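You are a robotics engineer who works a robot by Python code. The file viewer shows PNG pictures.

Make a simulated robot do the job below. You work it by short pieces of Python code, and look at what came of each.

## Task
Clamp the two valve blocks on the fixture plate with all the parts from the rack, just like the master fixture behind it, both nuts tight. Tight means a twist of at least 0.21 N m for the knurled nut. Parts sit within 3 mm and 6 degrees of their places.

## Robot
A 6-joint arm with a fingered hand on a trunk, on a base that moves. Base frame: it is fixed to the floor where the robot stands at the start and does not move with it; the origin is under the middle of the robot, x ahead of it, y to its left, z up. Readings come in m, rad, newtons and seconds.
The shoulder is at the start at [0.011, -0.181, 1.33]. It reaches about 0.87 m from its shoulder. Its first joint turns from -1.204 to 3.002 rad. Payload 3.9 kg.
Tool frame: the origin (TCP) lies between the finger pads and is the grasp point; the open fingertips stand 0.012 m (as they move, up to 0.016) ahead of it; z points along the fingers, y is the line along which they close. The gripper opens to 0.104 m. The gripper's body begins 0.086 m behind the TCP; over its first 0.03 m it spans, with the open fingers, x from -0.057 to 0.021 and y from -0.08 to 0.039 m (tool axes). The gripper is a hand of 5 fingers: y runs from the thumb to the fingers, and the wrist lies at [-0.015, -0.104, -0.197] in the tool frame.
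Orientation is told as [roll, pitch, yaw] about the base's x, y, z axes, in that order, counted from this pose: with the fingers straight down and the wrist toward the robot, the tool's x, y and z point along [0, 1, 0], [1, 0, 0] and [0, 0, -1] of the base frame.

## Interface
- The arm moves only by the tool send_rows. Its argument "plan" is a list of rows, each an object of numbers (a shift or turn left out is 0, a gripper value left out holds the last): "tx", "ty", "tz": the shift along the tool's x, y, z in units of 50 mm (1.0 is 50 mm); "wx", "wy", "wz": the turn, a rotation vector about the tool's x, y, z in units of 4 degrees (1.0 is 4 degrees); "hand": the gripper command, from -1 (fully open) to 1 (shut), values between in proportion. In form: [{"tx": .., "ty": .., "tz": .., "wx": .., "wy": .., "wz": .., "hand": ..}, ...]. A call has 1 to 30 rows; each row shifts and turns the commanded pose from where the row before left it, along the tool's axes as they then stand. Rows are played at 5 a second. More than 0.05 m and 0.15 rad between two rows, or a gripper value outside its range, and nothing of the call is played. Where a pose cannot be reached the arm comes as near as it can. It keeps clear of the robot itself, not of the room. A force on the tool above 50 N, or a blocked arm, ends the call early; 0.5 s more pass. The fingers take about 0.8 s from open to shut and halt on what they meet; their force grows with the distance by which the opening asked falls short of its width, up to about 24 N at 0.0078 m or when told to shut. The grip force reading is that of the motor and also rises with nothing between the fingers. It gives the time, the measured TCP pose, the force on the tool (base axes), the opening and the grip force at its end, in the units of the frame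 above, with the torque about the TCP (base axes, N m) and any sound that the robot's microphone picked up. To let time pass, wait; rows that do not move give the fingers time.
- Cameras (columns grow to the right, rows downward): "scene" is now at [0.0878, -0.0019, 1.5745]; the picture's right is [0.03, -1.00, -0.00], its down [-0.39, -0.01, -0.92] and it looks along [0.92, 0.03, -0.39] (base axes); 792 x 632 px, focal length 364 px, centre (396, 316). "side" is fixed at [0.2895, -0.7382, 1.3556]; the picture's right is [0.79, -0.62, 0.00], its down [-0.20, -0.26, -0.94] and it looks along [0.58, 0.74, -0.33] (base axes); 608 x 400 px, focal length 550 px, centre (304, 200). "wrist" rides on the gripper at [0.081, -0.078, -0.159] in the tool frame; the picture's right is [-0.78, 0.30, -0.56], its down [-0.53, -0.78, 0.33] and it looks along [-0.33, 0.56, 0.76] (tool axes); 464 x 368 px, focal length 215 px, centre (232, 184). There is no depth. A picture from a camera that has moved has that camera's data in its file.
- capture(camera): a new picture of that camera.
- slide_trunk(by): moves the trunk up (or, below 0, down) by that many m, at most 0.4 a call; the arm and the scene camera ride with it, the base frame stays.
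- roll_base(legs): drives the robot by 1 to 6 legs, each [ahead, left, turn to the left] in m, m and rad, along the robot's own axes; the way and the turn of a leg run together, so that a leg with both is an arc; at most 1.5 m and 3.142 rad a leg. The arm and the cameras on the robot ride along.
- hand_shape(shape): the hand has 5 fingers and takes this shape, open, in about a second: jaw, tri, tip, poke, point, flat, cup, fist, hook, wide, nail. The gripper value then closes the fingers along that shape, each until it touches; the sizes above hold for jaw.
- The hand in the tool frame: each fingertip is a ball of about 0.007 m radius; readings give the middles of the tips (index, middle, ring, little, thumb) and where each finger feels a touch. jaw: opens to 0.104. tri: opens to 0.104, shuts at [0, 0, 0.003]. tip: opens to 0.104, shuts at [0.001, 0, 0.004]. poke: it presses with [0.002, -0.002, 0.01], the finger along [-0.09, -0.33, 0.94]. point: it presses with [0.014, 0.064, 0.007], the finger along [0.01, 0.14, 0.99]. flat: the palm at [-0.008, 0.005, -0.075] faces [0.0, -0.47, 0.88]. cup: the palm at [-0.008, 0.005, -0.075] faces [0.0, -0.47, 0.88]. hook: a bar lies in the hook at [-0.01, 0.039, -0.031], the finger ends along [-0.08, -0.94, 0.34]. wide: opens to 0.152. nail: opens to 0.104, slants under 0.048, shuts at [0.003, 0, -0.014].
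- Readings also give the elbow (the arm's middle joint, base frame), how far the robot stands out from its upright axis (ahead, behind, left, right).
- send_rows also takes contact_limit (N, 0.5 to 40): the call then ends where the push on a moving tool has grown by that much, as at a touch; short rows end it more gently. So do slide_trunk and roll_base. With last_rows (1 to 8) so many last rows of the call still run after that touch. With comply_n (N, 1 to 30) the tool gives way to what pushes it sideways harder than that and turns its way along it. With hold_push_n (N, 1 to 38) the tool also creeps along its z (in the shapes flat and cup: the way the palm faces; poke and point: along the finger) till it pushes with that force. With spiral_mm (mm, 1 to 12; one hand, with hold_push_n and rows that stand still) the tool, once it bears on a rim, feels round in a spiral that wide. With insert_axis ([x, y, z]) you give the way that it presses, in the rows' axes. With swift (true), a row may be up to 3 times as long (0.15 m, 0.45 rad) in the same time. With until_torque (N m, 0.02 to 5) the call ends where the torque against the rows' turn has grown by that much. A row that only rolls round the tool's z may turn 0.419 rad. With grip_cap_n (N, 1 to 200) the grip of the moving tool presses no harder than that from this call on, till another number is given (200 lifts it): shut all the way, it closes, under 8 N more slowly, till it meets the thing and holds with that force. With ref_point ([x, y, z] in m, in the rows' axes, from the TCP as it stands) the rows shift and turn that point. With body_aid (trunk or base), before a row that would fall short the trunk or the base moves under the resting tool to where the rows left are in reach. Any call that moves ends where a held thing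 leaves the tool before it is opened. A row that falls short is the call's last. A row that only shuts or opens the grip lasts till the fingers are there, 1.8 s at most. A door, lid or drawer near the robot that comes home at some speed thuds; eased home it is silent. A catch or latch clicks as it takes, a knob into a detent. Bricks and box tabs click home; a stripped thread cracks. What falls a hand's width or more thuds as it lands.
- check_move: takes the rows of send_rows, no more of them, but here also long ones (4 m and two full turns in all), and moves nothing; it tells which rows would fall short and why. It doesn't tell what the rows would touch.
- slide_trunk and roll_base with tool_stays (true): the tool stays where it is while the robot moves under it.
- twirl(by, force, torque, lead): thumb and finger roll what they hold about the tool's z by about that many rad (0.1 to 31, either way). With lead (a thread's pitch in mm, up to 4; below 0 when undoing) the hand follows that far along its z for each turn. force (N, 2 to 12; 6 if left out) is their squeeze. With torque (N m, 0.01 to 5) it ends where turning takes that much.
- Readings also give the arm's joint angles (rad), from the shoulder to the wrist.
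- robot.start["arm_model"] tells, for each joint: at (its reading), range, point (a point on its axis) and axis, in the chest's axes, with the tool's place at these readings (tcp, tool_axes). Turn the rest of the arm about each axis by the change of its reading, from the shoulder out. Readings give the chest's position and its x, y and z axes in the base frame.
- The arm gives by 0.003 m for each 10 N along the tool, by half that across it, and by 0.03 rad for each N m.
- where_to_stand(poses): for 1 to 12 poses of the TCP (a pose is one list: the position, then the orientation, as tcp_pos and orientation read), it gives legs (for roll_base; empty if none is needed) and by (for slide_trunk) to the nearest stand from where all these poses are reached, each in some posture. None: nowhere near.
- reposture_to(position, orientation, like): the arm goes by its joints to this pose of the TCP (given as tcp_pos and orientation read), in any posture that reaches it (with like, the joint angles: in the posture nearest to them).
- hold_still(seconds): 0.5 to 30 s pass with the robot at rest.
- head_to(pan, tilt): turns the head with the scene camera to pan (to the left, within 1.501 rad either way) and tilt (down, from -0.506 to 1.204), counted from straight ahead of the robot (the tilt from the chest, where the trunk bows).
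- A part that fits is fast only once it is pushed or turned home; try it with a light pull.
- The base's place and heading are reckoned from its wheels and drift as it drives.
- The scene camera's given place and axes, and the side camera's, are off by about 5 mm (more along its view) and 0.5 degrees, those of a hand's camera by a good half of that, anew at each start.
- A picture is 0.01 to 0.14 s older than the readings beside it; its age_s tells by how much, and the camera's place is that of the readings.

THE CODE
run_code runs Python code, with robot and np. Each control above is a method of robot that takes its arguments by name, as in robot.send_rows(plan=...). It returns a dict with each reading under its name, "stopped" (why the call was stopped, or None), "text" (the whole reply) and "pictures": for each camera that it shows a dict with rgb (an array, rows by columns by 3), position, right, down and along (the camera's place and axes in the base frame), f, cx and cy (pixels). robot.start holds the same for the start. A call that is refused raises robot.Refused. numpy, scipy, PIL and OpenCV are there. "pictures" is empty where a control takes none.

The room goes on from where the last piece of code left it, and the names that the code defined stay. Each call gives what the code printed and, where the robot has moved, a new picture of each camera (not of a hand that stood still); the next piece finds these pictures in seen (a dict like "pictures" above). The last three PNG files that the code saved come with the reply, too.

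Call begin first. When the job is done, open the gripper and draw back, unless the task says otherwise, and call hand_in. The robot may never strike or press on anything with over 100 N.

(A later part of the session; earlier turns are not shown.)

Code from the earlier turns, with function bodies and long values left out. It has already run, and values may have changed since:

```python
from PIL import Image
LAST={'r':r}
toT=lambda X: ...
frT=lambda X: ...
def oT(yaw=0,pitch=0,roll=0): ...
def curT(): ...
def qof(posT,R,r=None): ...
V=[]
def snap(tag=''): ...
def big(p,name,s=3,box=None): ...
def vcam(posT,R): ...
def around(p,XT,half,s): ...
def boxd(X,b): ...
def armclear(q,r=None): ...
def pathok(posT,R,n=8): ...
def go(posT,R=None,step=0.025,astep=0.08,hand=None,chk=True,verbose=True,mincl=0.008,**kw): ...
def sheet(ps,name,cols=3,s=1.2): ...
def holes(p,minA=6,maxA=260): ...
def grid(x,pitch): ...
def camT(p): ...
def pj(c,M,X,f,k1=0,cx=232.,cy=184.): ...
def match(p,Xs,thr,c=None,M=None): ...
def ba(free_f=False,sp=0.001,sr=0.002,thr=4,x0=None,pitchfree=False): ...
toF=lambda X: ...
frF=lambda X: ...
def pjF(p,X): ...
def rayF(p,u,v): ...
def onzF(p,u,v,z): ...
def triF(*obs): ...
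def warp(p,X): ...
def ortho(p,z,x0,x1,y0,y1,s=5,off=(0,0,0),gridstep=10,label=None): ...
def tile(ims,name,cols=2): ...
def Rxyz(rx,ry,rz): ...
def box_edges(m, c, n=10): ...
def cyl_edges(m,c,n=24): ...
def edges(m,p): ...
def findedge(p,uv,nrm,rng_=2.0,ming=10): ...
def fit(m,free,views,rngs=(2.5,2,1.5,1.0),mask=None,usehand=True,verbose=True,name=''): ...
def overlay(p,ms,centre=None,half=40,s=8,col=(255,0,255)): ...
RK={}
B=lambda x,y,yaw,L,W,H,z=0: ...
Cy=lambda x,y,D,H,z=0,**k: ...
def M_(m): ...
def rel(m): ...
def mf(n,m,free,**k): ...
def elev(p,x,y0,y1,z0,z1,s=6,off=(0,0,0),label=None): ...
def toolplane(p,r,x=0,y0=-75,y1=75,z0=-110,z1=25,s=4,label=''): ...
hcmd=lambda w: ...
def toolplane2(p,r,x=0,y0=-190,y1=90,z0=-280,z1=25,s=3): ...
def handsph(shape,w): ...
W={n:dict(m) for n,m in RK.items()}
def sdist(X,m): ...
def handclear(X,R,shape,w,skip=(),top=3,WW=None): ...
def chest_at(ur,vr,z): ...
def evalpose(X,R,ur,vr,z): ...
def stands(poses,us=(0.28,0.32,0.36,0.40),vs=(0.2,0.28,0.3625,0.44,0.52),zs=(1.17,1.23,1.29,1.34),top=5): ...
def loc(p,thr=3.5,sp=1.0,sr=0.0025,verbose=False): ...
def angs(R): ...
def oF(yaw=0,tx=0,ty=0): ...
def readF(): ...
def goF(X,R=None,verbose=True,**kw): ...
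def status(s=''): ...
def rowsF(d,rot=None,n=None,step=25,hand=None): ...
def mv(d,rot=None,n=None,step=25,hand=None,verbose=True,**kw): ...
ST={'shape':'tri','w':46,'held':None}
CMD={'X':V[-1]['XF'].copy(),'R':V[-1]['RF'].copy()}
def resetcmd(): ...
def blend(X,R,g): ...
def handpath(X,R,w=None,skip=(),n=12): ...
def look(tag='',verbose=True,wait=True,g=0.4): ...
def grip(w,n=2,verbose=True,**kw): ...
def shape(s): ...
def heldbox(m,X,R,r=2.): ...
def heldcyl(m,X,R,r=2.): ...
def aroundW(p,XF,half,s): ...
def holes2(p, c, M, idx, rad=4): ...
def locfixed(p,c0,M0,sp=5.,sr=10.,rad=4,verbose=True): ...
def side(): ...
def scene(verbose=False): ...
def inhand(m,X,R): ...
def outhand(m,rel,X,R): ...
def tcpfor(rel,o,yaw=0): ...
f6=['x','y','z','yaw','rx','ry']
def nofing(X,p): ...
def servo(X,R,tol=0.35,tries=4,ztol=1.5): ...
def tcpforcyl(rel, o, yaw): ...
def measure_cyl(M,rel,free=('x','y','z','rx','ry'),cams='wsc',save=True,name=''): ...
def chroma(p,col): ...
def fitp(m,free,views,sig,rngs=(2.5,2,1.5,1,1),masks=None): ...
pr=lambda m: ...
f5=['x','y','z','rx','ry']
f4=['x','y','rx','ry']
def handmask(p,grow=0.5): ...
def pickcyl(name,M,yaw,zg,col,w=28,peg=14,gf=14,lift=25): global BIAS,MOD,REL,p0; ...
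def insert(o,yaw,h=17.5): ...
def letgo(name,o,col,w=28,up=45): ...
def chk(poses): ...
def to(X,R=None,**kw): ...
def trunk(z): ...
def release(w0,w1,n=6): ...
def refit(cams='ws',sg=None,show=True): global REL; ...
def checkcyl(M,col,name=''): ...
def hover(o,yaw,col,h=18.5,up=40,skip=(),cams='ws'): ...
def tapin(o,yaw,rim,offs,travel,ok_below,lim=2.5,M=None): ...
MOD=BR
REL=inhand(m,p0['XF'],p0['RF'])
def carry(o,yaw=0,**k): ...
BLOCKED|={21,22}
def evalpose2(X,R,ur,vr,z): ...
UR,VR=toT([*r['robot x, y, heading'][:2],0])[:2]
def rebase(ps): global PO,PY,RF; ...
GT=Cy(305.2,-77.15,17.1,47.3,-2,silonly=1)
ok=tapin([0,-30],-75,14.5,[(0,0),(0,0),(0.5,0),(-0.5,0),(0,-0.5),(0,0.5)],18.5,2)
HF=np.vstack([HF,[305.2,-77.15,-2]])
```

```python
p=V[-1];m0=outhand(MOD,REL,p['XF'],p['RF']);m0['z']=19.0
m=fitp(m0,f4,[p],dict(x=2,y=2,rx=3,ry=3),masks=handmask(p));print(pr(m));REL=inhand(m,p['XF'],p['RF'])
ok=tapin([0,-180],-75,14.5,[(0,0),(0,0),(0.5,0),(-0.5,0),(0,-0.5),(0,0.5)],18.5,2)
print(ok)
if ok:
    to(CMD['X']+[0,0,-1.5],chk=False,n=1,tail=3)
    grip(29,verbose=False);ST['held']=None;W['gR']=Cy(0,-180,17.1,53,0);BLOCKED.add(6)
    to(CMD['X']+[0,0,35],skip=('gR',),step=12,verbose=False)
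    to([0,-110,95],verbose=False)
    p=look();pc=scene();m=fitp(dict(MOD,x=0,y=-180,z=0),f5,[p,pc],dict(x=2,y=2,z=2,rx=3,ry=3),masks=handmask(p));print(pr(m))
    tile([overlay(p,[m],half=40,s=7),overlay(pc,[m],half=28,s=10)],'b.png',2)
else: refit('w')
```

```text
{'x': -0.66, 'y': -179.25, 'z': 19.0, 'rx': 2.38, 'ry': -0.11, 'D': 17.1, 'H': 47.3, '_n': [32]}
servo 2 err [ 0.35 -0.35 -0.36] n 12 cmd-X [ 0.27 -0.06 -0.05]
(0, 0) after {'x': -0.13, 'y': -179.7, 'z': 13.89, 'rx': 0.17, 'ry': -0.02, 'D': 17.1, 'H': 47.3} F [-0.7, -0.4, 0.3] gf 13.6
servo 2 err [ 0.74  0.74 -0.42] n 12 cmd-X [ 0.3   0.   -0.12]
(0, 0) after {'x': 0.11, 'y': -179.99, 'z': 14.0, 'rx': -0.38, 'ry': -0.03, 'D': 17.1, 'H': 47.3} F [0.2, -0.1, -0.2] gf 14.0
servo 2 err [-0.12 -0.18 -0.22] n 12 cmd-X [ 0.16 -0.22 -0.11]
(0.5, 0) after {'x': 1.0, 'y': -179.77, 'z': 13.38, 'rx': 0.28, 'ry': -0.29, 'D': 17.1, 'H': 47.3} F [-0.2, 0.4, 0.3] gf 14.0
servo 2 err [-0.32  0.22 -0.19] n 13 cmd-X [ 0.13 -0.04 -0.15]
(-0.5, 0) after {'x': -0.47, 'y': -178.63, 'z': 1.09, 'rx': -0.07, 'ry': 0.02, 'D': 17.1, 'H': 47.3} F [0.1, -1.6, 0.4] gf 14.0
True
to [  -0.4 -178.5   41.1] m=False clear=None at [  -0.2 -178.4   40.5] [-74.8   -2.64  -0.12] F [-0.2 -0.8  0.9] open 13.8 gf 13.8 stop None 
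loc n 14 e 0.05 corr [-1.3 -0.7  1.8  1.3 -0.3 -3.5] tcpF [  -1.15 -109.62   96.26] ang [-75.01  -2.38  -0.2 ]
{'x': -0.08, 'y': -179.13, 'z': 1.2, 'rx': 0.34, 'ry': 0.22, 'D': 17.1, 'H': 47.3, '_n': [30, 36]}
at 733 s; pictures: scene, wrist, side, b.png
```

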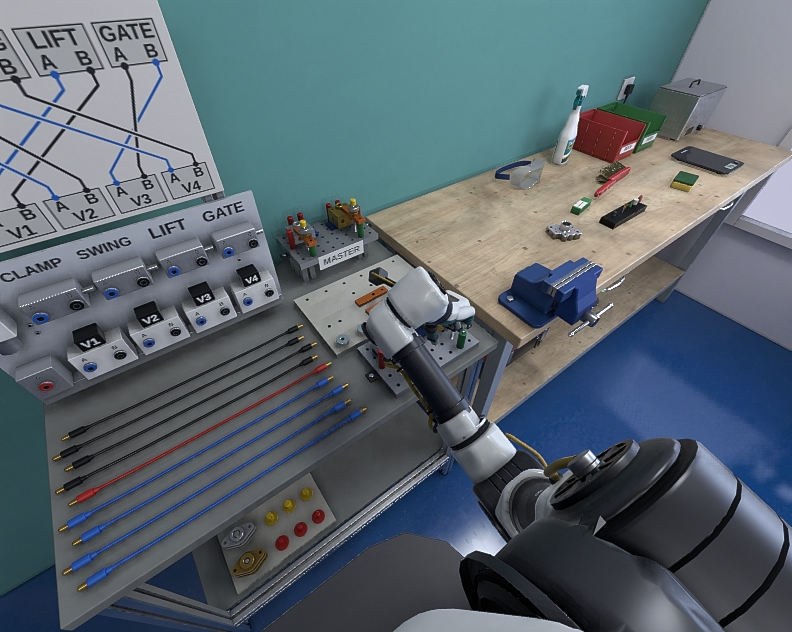

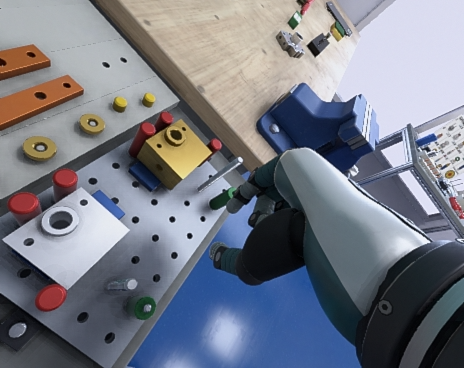

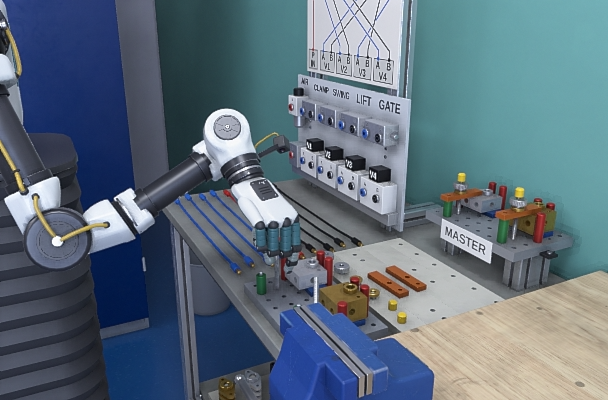

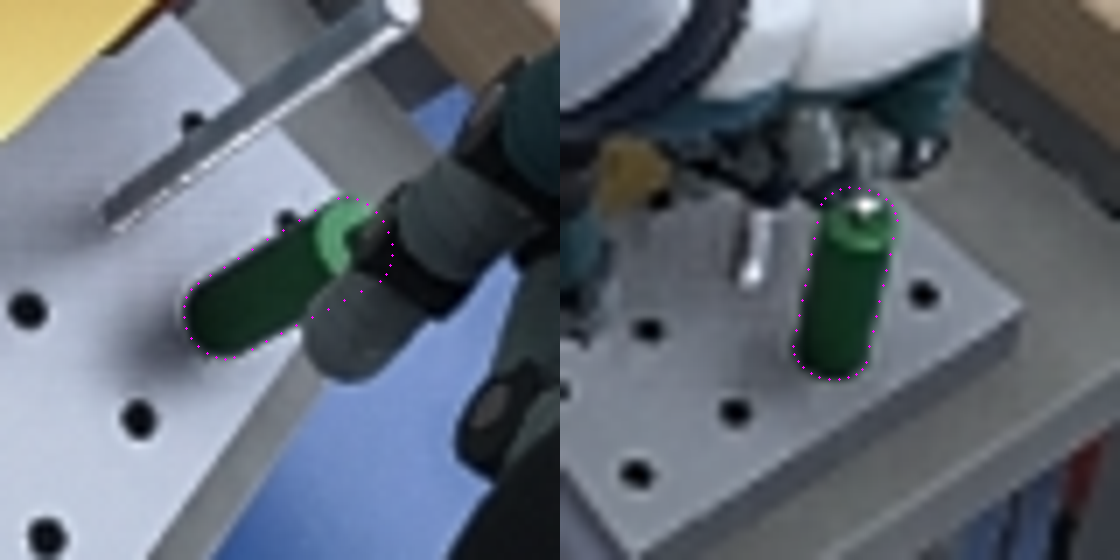

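```python
to([70,-105,118],oF(-60),verbose=False)
to([200,-105,110],oF(0),verbose=False)
shape('tri');grip(30,n=0,verbose=False)
trunk(1.24)
to([255,-130,60],oF(3),verbose=False);pa=look()
SF=fit(dict(RK['strapF'],z=-2,H=8.9),['x','y','yaw'],[pa,side()],name='strapF');SN=fit(dict(RK['strapN'],z=-2,H=8.9),['x','y','yaw'],[pa,side()],name='strapN')
def studhole(m): return np.array([m['x'],m['y']])+Rxyz(0,0,m['yaw'])[:2,:2]@[0,-5]
h=studhole(SF);R=oF(SF['yaw']);X=np.array([*(h+[0,1.0]),10.0])
print(h,handclear(X,R,'tri',30,top=4))
to(X+[0,0,18],R);p=servo(X+[0,0,18],R,tol=0.6)
r=to(X+[0,0,0.8],R,chk=False,step=2,contact_limit=2.5)
p=look()
print(LAST['r'].get('touch'))
Image.fromarray(overlay(p,[SF],half=70,s=6)).save('a.png')
```

```text
trunk [0.4147, 0.4195, 1.2406] None shift [ 0.6 -0.9  0.1]
loc n 21 e 0.06 corr [-0.3 -0.2  0.5 -2.   2.3 -0.2] tcpF [ 255.91 -131.38   60.19] ang [ 2.65 -0.07  0.12]
strapF {'x': 261.69, 'y': -106.33, 'z': -2, 'yaw': 2.59, 'L': 21.9, 'W': 93.6, 'H': 8.9} n 157 med 0.15
strapN {'x': 217.97, 'y': -110.75, 'z': -2, 'yaw': 4.01, 'L': 21.73, 'W': 93.73, 'H': 8.9} n 178 med 0.22
[ 261.9184 -111.3265] [(1.2, 'rack', 'index'), (3.0, 'strapN', 'thumb'), (3.8, 'strapF', 'thumb'), (50.6, 'wash1', 'thumb')]
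to [ 261.9 -110.3   28. ] m=0.69 clear=(13.1, 'strapF', 'middle') at [ 260.7 -108.3   28.7] [ 2.79 -0.23 -0.01] F [-0.5  0.6  0. ] open 29.0 gf 0.1 stop None 
servo 1 err [ 0.14  0.39 -0.37] n 20 cmd-X [ 0.02  0.12 -0.12]
to [ 261.9 -110.3   10.8] m=False clear=None at [ 262.8 -110.2   11.1] [ 2.62  0.41 -0.21] F [-0.8  0.   1.8] open 29.4 gf 0.0 stop None 
loc n 16 e 0.11 corr [ 0.4 -0.2  1.  -1.7  3.   1.4] tcpF [ 263.2  -110.88   11.91] ang [ 2.71  0.34 -0.05]
[[0.0127, 0.0226, 0.0117], None, None, None, [0.0045, -0.026, 0.012]]
at 751 s; pictures: scene, wrist, side, a.png
```

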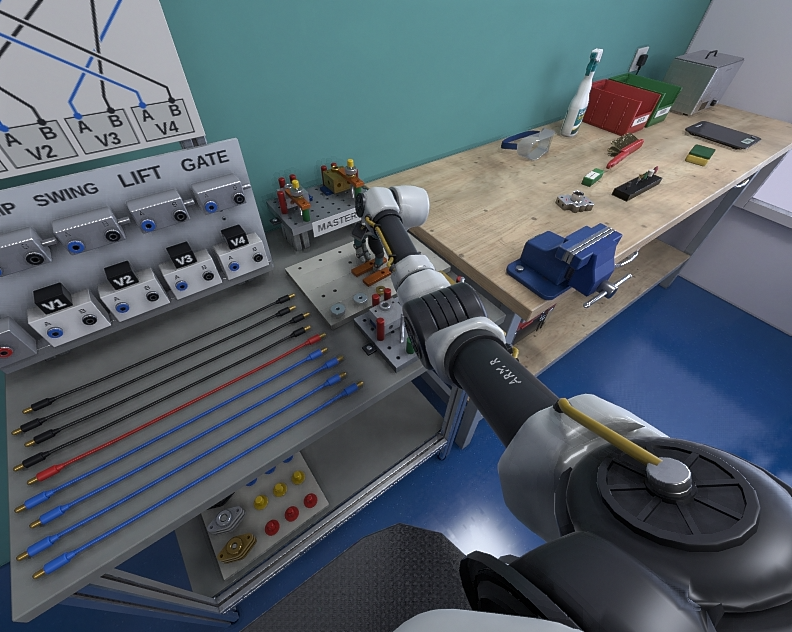

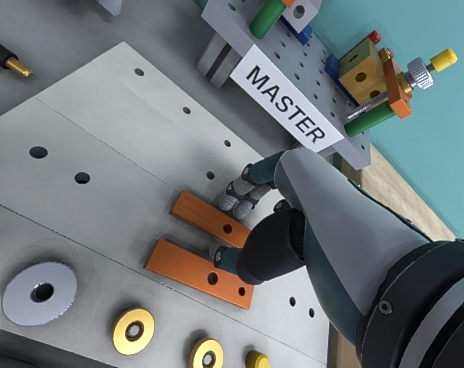

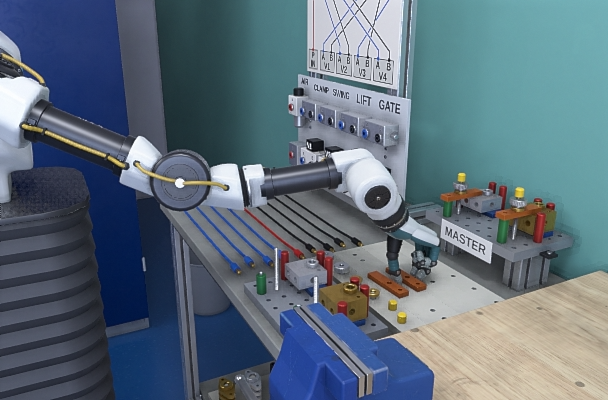

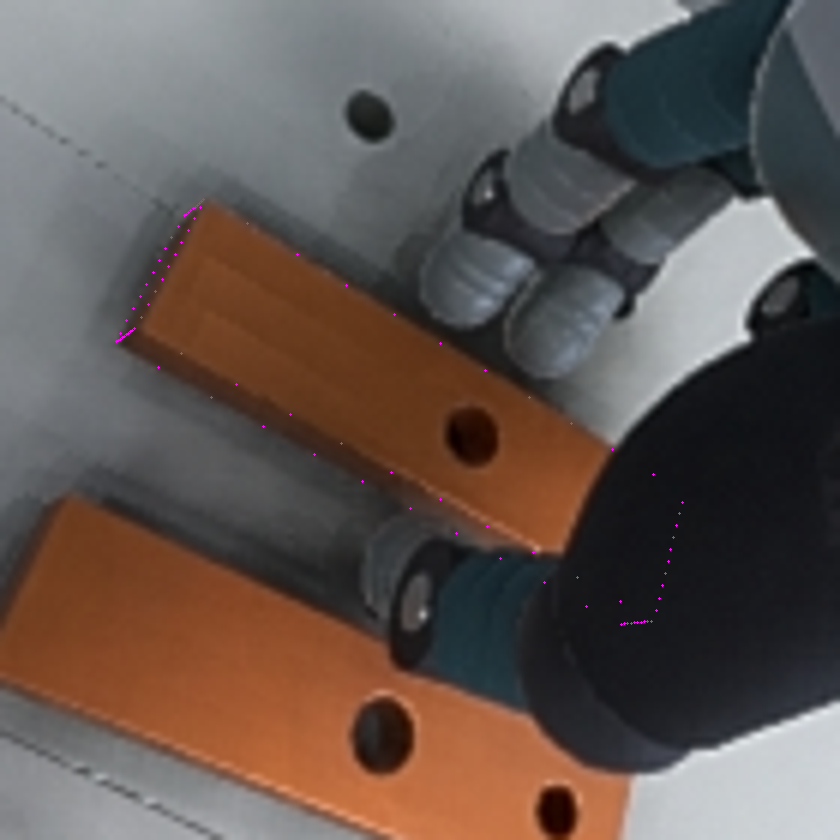

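```python
import inspect
status()
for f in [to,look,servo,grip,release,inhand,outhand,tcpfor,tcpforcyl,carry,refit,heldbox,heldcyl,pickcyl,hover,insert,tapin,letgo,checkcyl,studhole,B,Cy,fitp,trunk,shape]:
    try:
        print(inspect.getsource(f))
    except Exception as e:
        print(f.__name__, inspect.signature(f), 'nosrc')
print(W.keys())
print(SF,SN)
```

```text
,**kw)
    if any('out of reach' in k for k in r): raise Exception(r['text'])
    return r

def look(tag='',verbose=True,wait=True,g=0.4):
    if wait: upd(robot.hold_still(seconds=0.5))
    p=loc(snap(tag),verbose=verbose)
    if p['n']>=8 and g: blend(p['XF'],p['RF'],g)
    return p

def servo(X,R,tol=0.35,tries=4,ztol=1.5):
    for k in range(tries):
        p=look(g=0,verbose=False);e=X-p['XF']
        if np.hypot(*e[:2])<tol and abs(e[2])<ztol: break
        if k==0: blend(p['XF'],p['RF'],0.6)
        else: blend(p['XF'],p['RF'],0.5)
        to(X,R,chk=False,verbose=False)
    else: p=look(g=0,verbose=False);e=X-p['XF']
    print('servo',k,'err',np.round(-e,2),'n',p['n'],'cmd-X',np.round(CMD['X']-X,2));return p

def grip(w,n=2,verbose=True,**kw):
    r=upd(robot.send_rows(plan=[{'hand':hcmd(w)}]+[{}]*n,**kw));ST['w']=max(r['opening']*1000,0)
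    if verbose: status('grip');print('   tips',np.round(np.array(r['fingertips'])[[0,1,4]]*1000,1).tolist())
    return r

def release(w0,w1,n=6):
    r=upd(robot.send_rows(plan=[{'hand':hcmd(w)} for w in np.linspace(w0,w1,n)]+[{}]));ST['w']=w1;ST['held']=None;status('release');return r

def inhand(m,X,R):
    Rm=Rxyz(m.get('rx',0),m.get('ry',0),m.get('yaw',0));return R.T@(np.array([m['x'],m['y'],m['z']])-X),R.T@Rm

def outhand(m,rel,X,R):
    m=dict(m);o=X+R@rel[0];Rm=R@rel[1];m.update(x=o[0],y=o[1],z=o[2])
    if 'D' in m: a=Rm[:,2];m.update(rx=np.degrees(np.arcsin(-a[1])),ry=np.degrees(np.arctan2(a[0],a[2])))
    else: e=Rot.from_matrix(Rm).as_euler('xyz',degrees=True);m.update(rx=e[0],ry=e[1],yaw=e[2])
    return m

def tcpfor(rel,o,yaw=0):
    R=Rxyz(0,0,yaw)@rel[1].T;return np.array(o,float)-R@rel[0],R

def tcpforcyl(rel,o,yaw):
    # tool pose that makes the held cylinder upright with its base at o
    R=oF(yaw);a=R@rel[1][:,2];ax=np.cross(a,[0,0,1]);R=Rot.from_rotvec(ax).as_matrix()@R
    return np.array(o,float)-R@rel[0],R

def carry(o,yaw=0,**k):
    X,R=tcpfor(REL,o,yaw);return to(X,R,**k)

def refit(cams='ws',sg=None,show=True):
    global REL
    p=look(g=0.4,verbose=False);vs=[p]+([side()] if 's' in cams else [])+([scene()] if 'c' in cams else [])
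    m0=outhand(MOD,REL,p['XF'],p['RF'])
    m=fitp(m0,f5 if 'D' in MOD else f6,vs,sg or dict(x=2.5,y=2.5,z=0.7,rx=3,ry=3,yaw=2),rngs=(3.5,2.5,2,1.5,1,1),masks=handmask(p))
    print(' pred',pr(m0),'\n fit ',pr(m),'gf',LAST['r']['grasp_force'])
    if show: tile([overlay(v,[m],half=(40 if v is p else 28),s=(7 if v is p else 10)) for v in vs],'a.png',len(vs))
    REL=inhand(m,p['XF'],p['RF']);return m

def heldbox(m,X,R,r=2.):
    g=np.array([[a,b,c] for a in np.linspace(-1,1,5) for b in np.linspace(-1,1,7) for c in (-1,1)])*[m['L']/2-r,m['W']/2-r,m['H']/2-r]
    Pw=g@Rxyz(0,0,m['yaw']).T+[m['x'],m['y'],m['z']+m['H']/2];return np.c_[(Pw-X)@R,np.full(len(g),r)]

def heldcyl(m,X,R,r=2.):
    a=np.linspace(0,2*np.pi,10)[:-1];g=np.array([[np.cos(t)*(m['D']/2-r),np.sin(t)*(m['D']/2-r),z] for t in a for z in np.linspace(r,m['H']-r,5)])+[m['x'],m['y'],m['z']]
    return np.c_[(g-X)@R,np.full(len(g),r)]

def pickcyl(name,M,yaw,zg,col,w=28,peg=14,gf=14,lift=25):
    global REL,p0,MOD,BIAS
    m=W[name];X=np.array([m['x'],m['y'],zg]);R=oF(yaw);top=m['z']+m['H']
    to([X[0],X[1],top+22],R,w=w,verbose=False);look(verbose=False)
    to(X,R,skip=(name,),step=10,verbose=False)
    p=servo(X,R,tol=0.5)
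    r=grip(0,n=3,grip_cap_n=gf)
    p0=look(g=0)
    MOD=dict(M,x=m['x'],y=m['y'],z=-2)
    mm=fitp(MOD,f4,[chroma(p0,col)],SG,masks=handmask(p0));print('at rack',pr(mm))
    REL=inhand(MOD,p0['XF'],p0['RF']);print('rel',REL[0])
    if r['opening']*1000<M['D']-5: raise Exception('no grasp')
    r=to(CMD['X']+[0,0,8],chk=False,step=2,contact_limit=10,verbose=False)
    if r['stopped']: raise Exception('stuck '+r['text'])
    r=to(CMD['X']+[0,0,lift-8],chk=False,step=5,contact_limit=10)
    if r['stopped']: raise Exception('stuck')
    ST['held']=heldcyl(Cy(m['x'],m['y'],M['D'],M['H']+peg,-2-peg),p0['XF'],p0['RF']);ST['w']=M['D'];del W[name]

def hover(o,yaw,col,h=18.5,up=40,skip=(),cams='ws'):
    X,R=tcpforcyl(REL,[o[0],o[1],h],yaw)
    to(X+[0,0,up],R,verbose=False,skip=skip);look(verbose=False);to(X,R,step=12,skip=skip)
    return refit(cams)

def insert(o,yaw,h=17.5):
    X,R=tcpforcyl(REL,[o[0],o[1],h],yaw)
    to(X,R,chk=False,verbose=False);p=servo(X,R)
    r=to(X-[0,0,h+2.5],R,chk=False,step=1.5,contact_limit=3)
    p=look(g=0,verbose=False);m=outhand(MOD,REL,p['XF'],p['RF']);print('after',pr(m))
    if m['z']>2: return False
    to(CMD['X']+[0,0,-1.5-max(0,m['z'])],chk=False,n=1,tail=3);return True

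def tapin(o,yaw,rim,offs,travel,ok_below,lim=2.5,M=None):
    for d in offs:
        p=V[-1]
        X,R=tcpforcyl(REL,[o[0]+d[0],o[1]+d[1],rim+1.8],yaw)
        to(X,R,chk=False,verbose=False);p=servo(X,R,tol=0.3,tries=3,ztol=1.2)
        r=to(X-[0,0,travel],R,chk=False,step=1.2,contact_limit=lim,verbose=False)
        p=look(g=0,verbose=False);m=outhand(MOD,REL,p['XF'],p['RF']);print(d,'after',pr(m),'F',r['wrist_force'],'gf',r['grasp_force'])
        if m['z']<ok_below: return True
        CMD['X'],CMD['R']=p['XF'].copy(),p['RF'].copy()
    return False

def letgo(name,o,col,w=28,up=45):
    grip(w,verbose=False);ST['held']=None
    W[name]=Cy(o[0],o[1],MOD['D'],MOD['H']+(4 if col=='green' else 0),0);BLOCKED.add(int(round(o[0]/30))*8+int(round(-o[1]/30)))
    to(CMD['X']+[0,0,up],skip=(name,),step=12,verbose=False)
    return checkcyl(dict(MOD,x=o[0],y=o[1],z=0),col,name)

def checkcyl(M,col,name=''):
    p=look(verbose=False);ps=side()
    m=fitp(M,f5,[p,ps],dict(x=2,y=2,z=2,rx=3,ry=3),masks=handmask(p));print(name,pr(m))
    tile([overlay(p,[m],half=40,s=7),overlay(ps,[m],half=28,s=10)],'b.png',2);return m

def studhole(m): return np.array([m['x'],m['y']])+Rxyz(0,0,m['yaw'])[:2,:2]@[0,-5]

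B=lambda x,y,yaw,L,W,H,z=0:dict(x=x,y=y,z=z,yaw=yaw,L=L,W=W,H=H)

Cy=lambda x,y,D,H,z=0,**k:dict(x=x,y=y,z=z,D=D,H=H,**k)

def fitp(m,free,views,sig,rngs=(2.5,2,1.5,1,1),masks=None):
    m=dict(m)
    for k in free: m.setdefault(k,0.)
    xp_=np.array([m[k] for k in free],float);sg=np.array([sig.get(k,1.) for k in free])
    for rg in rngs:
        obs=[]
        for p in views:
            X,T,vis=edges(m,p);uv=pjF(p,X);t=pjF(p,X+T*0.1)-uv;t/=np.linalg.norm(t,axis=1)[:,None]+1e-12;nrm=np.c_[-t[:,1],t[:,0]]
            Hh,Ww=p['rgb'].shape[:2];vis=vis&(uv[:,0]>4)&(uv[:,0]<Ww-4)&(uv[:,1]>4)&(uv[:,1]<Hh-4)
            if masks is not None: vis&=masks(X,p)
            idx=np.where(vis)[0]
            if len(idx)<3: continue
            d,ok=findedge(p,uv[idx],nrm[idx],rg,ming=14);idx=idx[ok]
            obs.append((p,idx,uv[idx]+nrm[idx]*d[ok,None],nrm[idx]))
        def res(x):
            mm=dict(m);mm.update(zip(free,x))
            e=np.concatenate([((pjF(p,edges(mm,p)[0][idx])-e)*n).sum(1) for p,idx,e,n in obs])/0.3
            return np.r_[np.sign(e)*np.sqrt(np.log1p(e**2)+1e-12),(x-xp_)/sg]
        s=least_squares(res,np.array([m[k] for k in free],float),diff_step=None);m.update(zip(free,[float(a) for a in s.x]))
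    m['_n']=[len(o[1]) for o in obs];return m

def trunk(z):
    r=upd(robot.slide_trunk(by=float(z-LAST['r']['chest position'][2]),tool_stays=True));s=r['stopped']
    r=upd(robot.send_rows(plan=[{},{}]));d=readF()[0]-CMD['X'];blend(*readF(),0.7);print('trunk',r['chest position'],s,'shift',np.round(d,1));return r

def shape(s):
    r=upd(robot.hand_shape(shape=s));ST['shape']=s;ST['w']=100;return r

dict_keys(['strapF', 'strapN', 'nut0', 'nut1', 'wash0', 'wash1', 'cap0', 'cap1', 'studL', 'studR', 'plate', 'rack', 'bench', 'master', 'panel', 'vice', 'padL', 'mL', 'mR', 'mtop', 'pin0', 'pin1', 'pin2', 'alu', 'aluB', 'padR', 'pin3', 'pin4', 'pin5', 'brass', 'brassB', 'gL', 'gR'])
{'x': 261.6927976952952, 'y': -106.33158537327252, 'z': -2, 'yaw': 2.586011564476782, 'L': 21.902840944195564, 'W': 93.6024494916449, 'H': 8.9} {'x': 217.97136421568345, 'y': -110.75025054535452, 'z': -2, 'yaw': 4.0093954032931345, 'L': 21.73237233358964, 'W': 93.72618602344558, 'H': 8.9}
at 751 s; pictures: none, as the robot has not moved
```

```python
status()
print(LAST['r']['text'])
print(CMD)
```

```text
at [ 262.5 -110.1   11. ] [ 2.74  0.41 -0.15] F [ 0.2 -0.2  1.7] open 29.5 gf 0.1 stop None 
clock: 751.0
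tcp_pos: [1.0118, -0.1254, 0.8781]
orientation: [0.007, -0.003, -0.141]
wrist_force: [0.1, -0.4, 3.0]
mean force: [0.18, -0.25, 1.71]
moment: [-0.03, 0.06, 0.01]
opening: 0.0295
grasp_force: 0.1
shape: tri
fingertips: [[0.0088, 0.0218, 0.0034], [-0.0096, 0.0219, 0.004], [-0.0247, -0.0068, -0.0551], [-0.0369, -0.0082, -0.0624], [0.0, -0.0234, 0.0032]]
touch: [[0.0127, 0.0226, 0.0117], -, -, -, [0.0045, -0.026, 0.012]]
joint angles: [1.007, 0.342, 0.0, 0.686, 0.417, -1.068, -0.374]
elbow: [0.6614, 0.0746, 1.0863]
trunk travel left (down, up): [-0.343, 0.114]
robot x, y, heading: [0.437, 0.4172, -0.204]
stands out: [0.738, 0.313, 0.288, 0.483]
chest position: [0.4148, 0.4189, 1.2382]
chest axes: [[0.9782, -0.2043, -0.0373], [0.2046, 0.9788, 0.0029], [0.0359, -0.0105, 0.9993]]
head pan, tilt: [-0.618, 0.801]
{'X': array([ 262.5103, -110.5373,   11.2724]), 'R': array([[-0.046 ,  0.9989,  0.0007],
       [ 0.9989,  0.046 ,  0.003 ],
       [ 0.003 ,  0.0008, -1.    ]])}
at 751 s; pictures: none, as the robot has not moved
```

```python
p=look(g=0);ps=side()
tile([overlay(p,[SF],half=90,s=4),overlay(ps,[SF],half=45,s=8)],'a.png',2)
print(p['XF'])
```

```text
loc n 17 e 0.09 corr [ 0.5 -0.2  1.  -1.9  3.6  1. ] tcpF [ 263.23 -110.84   11.87] ang [ 2.68  0.36 -0.05]
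[ 263.2323 -110.8351   11.8685]
at 751 s; pictures: scene, wrist, side, a.png
```

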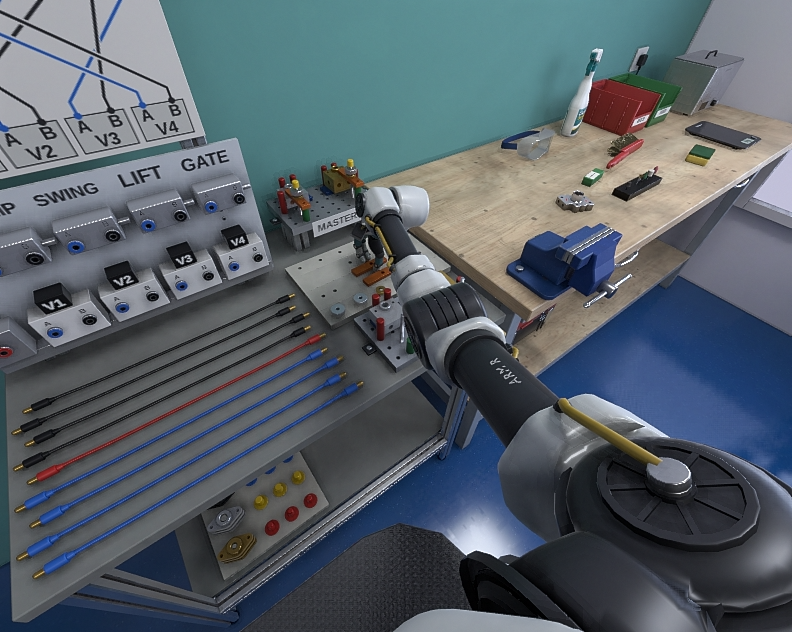

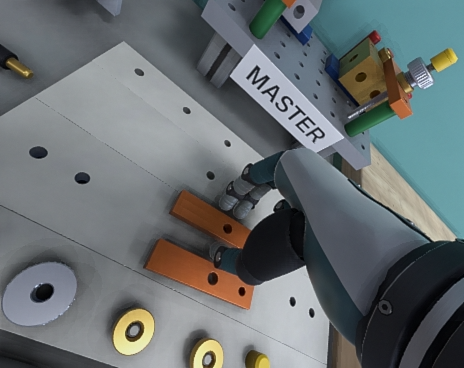

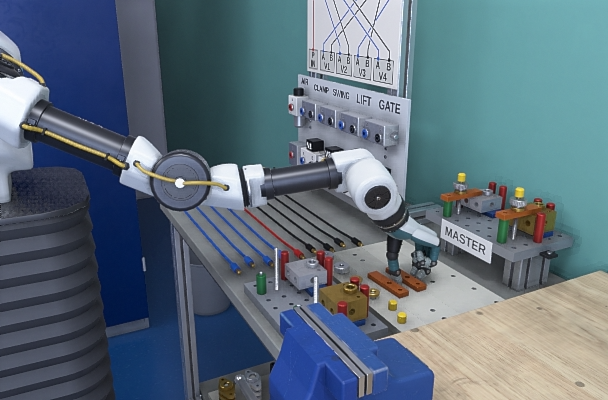

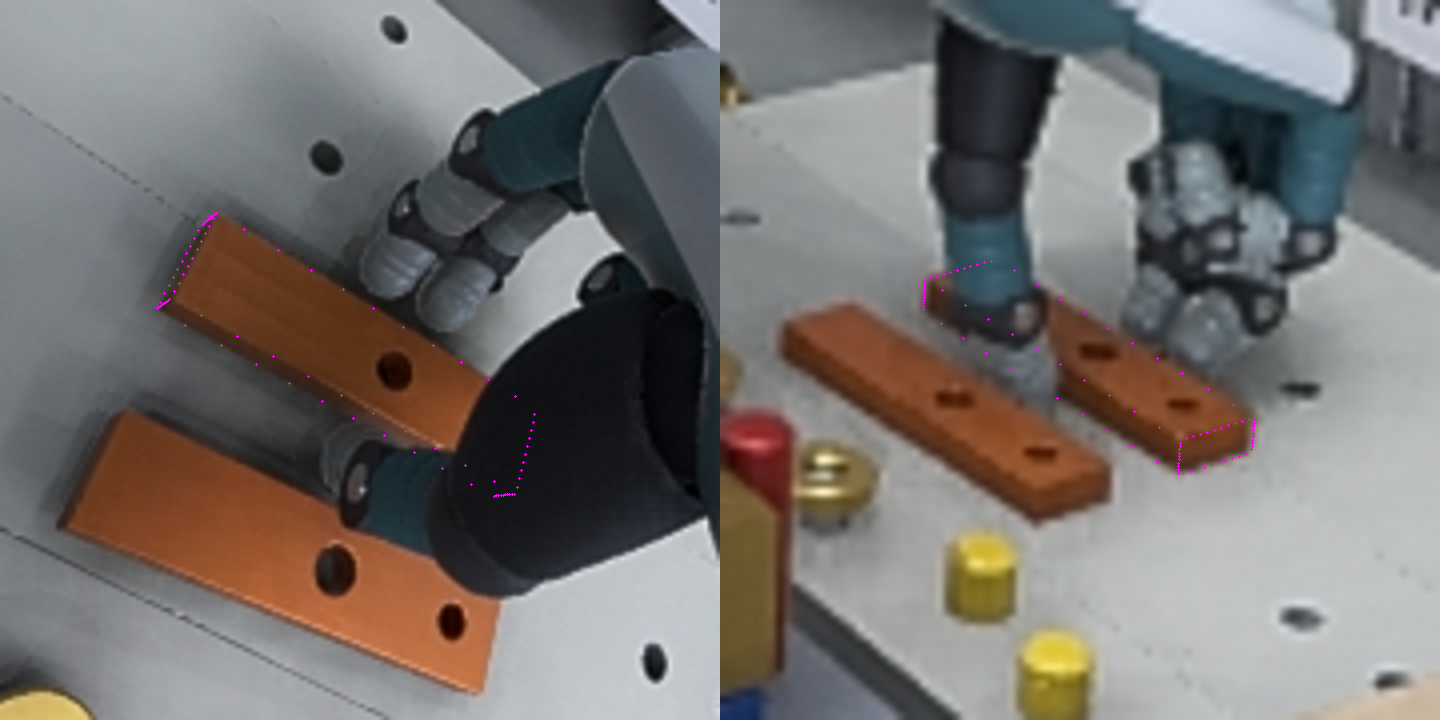

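```python
to(CMD['X']+[-1.0,0,-0.8],chk=False,n=1)
r=grip(0,n=3,grip_cap_n=14);print(r['touch'])
p0=look(g=0);ps=side()
m=fitp(dict(SF),f6,[p0,ps],dict(x=2,y=2,z=.7,rx=2,ry=3,yaw=2),masks=handmask(p0));print(pr(m))
tile([overlay(p0,[m],half=90,s=4),overlay(ps,[m],half=45,s=8)],'a.png',2)
```

```text
to [ 261.5 -110.5   10.5] m=False clear=None at [ 261.5 -110.9   10. ] [ 2.74  0.41 -0.15] F [-0.2 -0.2  2.6] open 32.2 gf 4.1 stop None 
grip at [ 259.8 -109.8   11. ] [2.62 0.34 0.02] F [-1.1 -0.   4.3] open 14.6 gf 14.2 stop None 
   tips [[8.3, 15.4, 4.2], [-9.1, 14.8, 3.6], [0.2, -17.4, 2.6]]
[[0.0078, 0.0104, 0.0036], [-0.009, 0.0095, 0.0041], None, None, [0.0017, -0.0143, 0.0058]]
loc n 16 e 0.10 corr [-0.  -0.4  0.7 -0.1  1.3  0.6] tcpF [ 260.92 -111.06   12.01] ang [2.66 0.36 0.06]
{'x': 259.64, 'y': -106.77, 'z': -1.66, 'yaw': -0.66, 'rx': -0.18, 'ry': 0.07, 'H': 8.9, '_n': [57, 71]}
at 754 s; pictures: scene, wrist, side, a.png
```

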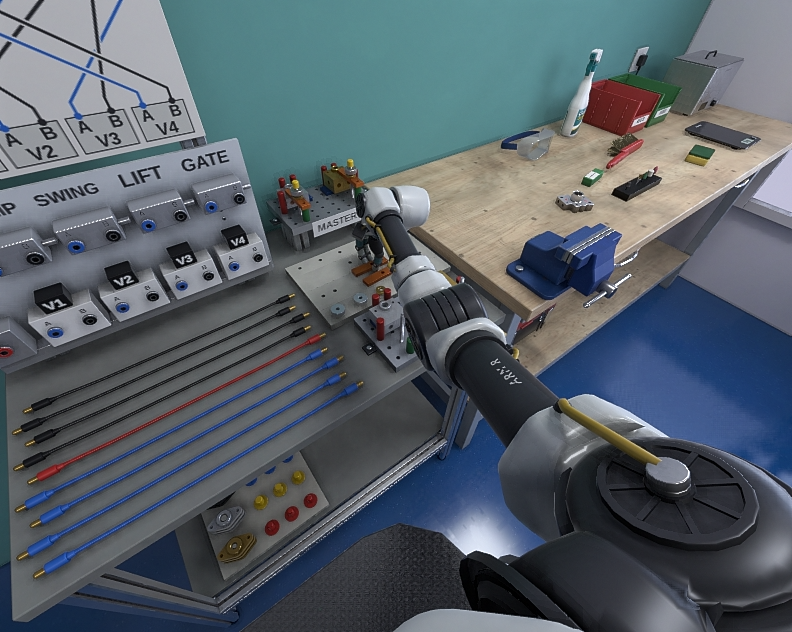

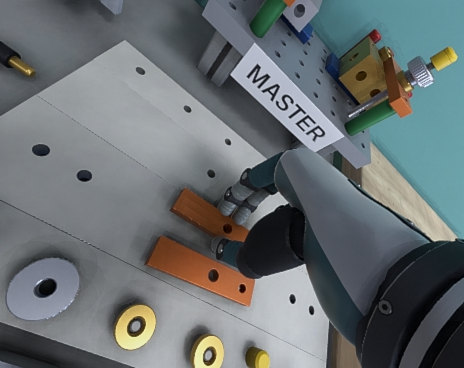

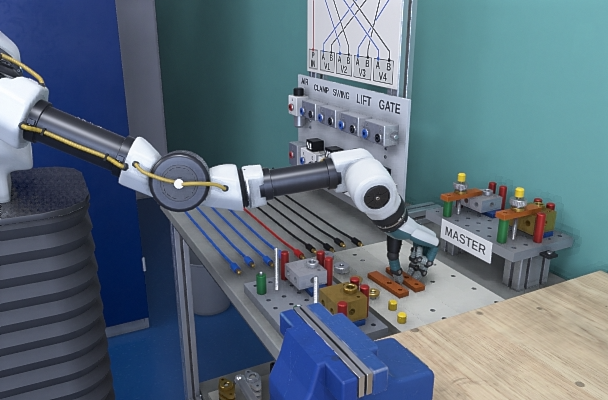

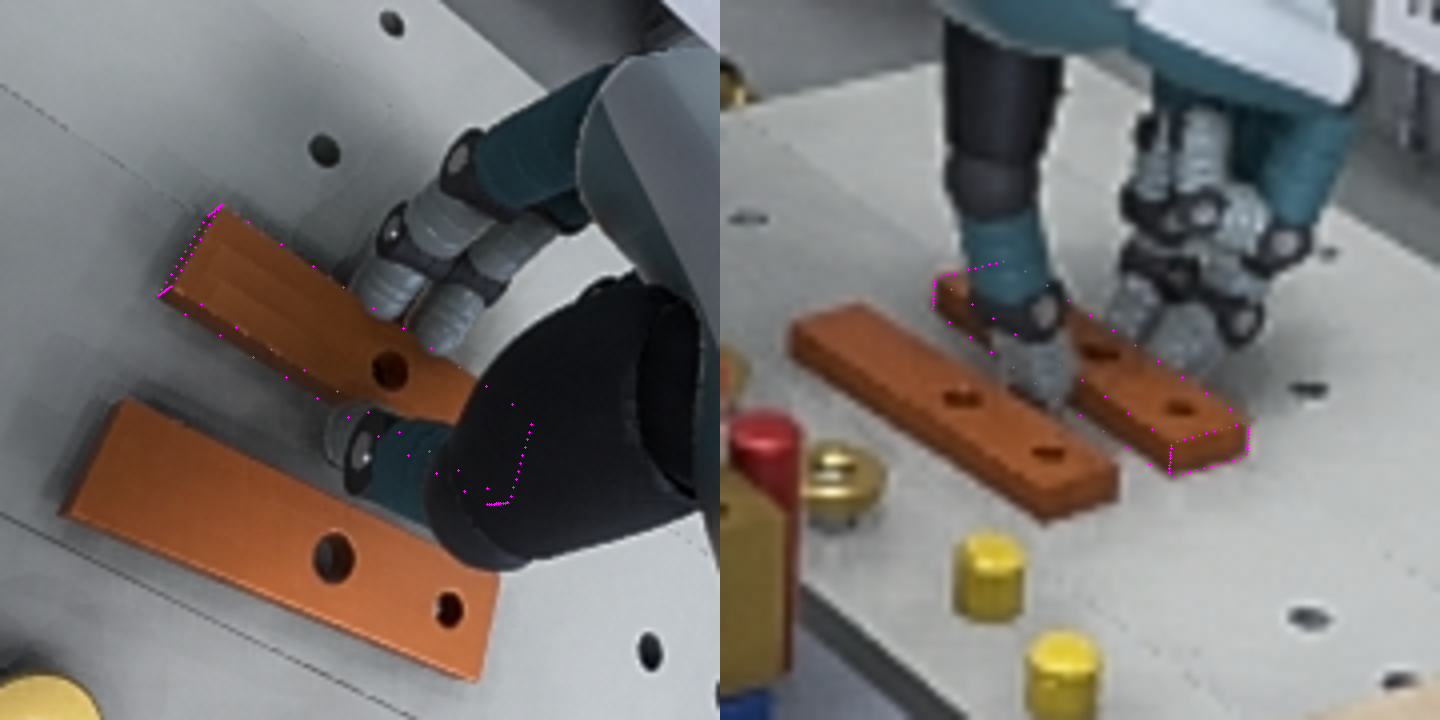

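```python
MOD=dict(SF);MOD.update(x=m['x'],y=m['y'],yaw=m['yaw'],z=-2)
REL=inhand(MOD,p0['XF'],p0['RF']);print(REL)
r=to(CMD['X']+[0,0,7],chk=False,step=1.5,contact_limit=10);print(r['touch'],r['fingertips'])
def refitS(cams='ws',sg=None):
    global REL
    p=look(g=0.4,verbose=False);vs=[p]+([side()] if 's' in cams else [])+([scene()] if 'c' in cams else [])
    m0=outhand(MOD,REL,p['XF'],p['RF'])
    m=fitp(m0,f6,vs,sg or dict(x=2.5,y=2.5,z=1.5,rx=4,ry=6,yaw=3),rngs=(3.5,2.5,2,1.5,1,1),masks=handmask(p))
    print(' pred',pr(m0),'\n fit ',pr(m),'gf',LAST['r']['grasp_force'],'n',p['n'])
    tile([overlay(v,[m],half=(90 if v is p else 45),s=(4 if v is p else 8)) for v in vs],'a.png',len(vs))
    REL=inhand(m,p['XF'],p['RF']);return m
m=refitS()
```

```text
(array([ 4.2516, -1.0622, 14.0346]), array([[-0.058 ,  0.9983,  0.0062],
       [ 0.9983,  0.058 , -0.0008],
       [-0.0012,  0.0062, -1.    ]]))
to [ 261.5 -110.5   17.5] m=False clear=None at [ 261.7 -111.3   16. ] [ 2.68  0.29 -0.16] F [-0.2  0.6 -0.4] open 14.6 gf 14.3 stop None 
[[0.0083, 0.0106, 0.0037], [-0.0094, 0.01, 0.0032], None, None, [0.0003, -0.0118, 0.0027]] [[0.0083, 0.0154, 0.0042], [-0.0091, 0.0148, 0.0036], [-0.0247, -0.0038, -0.0659], [-0.0372, -0.0055, -0.0707], [0.0002, -0.0174, 0.0026]]
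 pred {'x': 260.8, 'y': -107.01, 'z': 2.63, 'yaw': -0.63, 'rx': 0.03, 'ry': -0.16, 'H': 8.9} 
 fit  {'x': 260.92, 'y': -106.91, 'z': 3.25, 'yaw': 0.5, 'rx': 1.55, 'ry': -1.45, 'H': 8.9, '_n': [47, 75]} gf 13.7 n 17
at 756 s; pictures: scene, wrist, side, a.png
```

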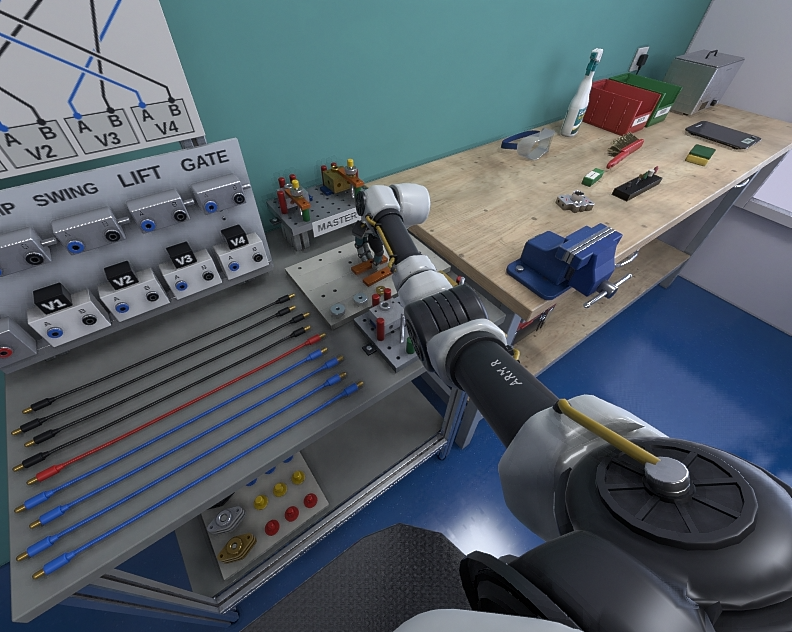

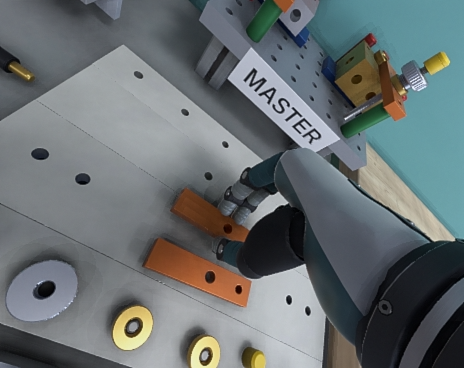

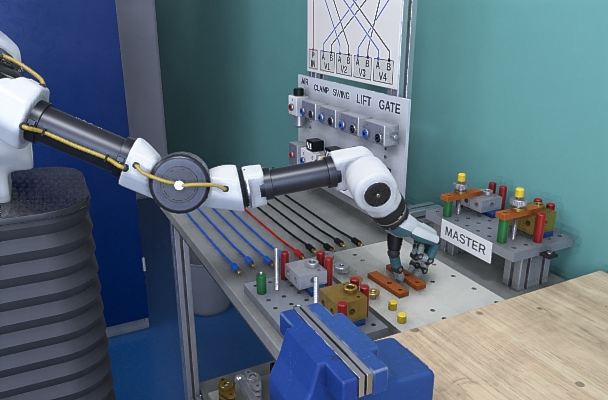

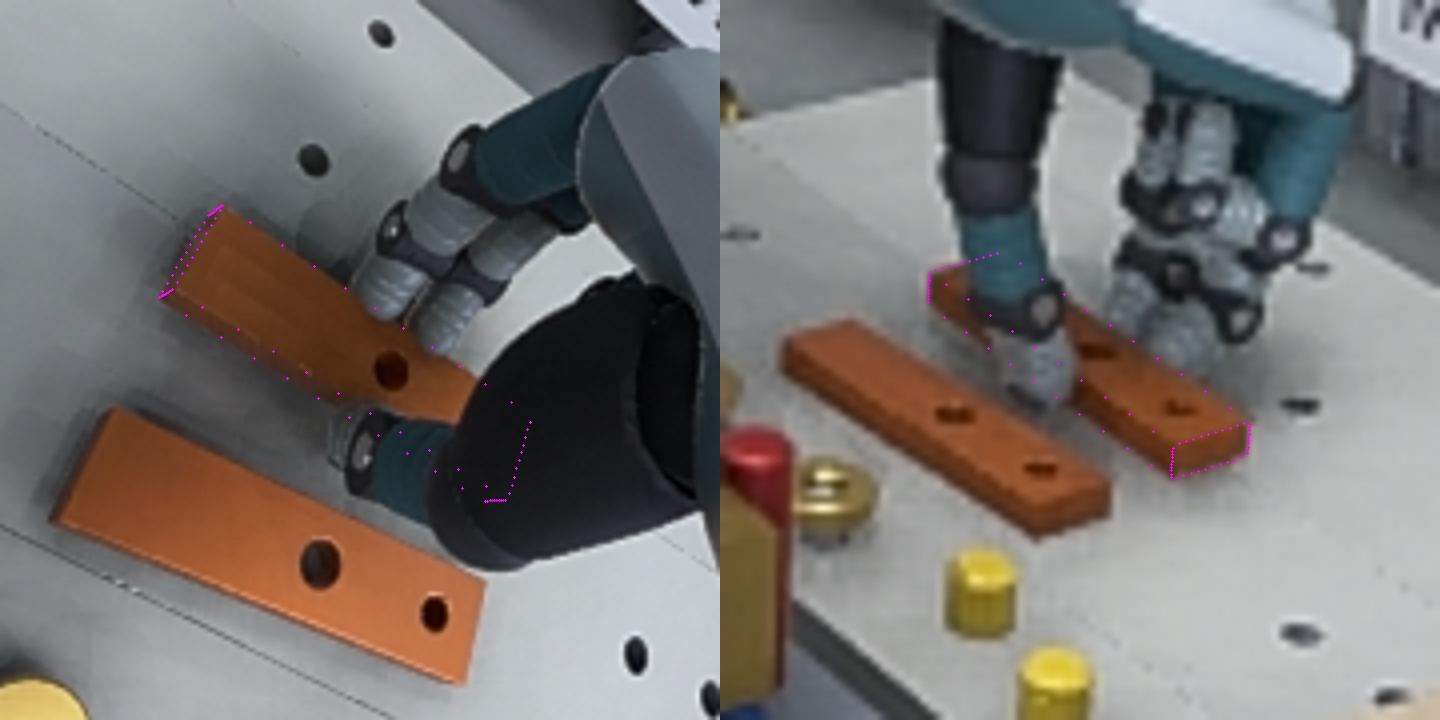

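```python
p=V[-1];ST['held']=heldbox(m,p['XF'],p['RF']);del W['strapF']
to(CMD['X']+[0,0,25],step=6,skip=('rack','strapN'))
to([230,-120,140],step=12)
print(W['studL'],W['studR'],W['gL'],W['gR'])
for z in (1.24,1.28,1.31,1.33,1.345):
    print(z,[evalpose(np.array(X,float),oF(yaw),UR,VR,z) for X,yaw in [((230,-120,140),0),((130,-150,140),-45),((30,-180,135),-90),((30,-180,62),-90),((30,-30,50),-90),((30,-30,135),-90)]])
```

```text
to [ 261.7 -110.9   42. ] m=0.68 clear=(59.3, 'wash1', 'thumb') at [ 262.7 -110.4   41.4] [ 2.62  0.29 -0.16] F [ 0.1 -0.4  0.3] open 15.5 gf 13.9 stop None 
to [ 230. -120.  140.] m=0.53 clear=(34.3, 'strapN', 'held') at [ 228.5 -118.1  139.1] [ 2.62  0.29 -0.16] F [-0.6  0.3 -0.3] open 15.6 gf 13.9 stop None 
{'x': 30, 'y': -30, 'z': 0, 'D': 6.821735029947855, 'H': 84, 'silonly': 1} {'x': 30, 'y': -180, 'z': 0, 'D': 7.348380163384444, 'H': 96, 'silonly': 1} {'x': 0, 'y': -30, 'z': 0, 'D': 17.1, 'H': 41} {'x': 0, 'y': -180, 'z': 0, 'D': 17.1, 'H': 53}
1.24 [(np.float64(0.5396665714106286), 0.128, array([ 0.9533,  0.4378,  0.    ,  1.1567,  0.4345, -1.4675, -0.1838])), (np.float64(0.2826491753074063), 0.133, array([ 0.654 ,  0.482 ,  0.    ,  1.6125,  0.0495, -1.7245,  0.6112])), (-1, 0, None), (np.float64(0.06203688794715334), 0.059, array([ 0.4172,  0.4916,  0.    ,  1.6527, -0.1906, -1.9451,  1.3071])), (np.float64(0.003989075651555485), 0.059, array([ 0.4183,  0.0324,  0.    ,  1.7455, -0.6857, -2.0031,  1.2073])), (-1, 0, None)]
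1.28 [(np.float64(0.6398730947267799), 0.153, array([ 0.896 ,  0.4219,  0.    ,  1.0904,  0.4305, -1.3673, -0.2072])), (np.float64(0.38614409967246655), 0.137, array([ 0.5766,  0.4593,  0.    ,  1.5616,  0.0286, -1.621 ,  0.6331])), (np.float64(0.0001384445048779881), 0.129, array([ 0.4683,  0.4978,  0.    ,  1.6602, -0.2011, -2.007 ,  1.2572])), (np.float64(0.16885116012397972), 0.059, array([ 0.364 ,  0.4532,  0.    ,  1.5707, -0.2176, -1.8383,  1.3452])), (np.float64(0.10075885160942644), 0.059, array([ 0.3511,  0.0259,  0.    ,  1.6691, -0.6609, -1.9064,  1.2911])), (-1, 0, None)]
1.31 [(np.float64(0.7160933004714591), 0.17, array([ 0.8639,  0.4099,  0.    ,  1.0338,  0.4293, -1.291 , -0.2274])), (np.float64(0.46420832328880945), 0.137, array([ 0.529 ,  0.4419,  0.    ,  1.5184,  0.0119, -1.5429,  0.6488])), (np.float64(0.07211584894103695), 0.129, array([ 0.4186,  0.4762,  0.    ,  1.6188, -0.2101, -1.935 ,  1.2928])), (np.float64(0.24940572923461457), 0.059, array([ 0.3346,  0.4266,  0.    ,  1.5042, -0.2373, -1.7577,  1.3744])), (np.float64(0.17374373393939635), 0.059, array([ 0.3121,  0.0223,  0.    ,  1.6066, -0.6472, -1.8334,  1.3502])), (-1, 0, None)]
1.33 [(np.float64(0.7676227219819849), 0.17, array([ 0.8478,  0.4019,  0.    ,  0.9925,  0.4297, -1.2395, -0.2425])), (np.float64(0.5164999025796975), 0.137, array([ 0.5021,  0.4303,  0.    ,  1.4873,  0.0005, -1.4906,  0.6591])), (np.float64(0.12062206893518068), 0.129, array([ 0.3905,  0.4619,  0.    ,  1.5888, -0.2172, -1.8865,  1.3155])), (np.float64(0.30340203804085397), 0.059, array([ 0.3197,  0.4099,  0.    ,  1.4574, -0.2504, -1.7037,  1.3944])), (np.float64(0.2225849613280042), 0.059, array([ 0.2914,  0.0203,  0.    ,  1.5625, -0.6402, -1.7845,  1.3884])), (np.float64(0.028139724518217113), 0.141, array([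 0.3981,  0.0299,  0.    ,  1.7029, -0.6798, -1.979 ,  1.2276]))]
1.345 [(np.float64(0.7973557787442905), 0.17, array([ 0.8386,  0.3959,  0.    ,  0.9595,  0.4307, -1.2004, -0.2547])), (np.float64(0.5558757636476261), 0.137, array([ 0.4844,  0.4217,  0.    ,  1.4629, -0.0082, -1.4513,  0.6669])), (np.float64(0.1572488198138713), 0.129, array([ 0.3719,  0.4513,  0.    ,  1.5651, -0.2229, -1.8499,  1.3322])), (np.float64(0.34410422279132713), 0.059, array([ 0.3111,  0.3979,  0.    ,  1.421 , -0.2602, -1.663 ,  1.4097])), (np.float64(0.25932957644447896), 0.059, array([ 0.2785,  0.019 ,  0.    ,  1.5281, -0.636 , -1.7478,  1.4165])), (np.float64(0.06144157098337444), 0.141, array([ 0.3746,  0.0278,  0.    ,  1.6822, -0.6708, -1.9457,  1.257 ]))]
at 760 s; pictures: scene, wrist, side
```

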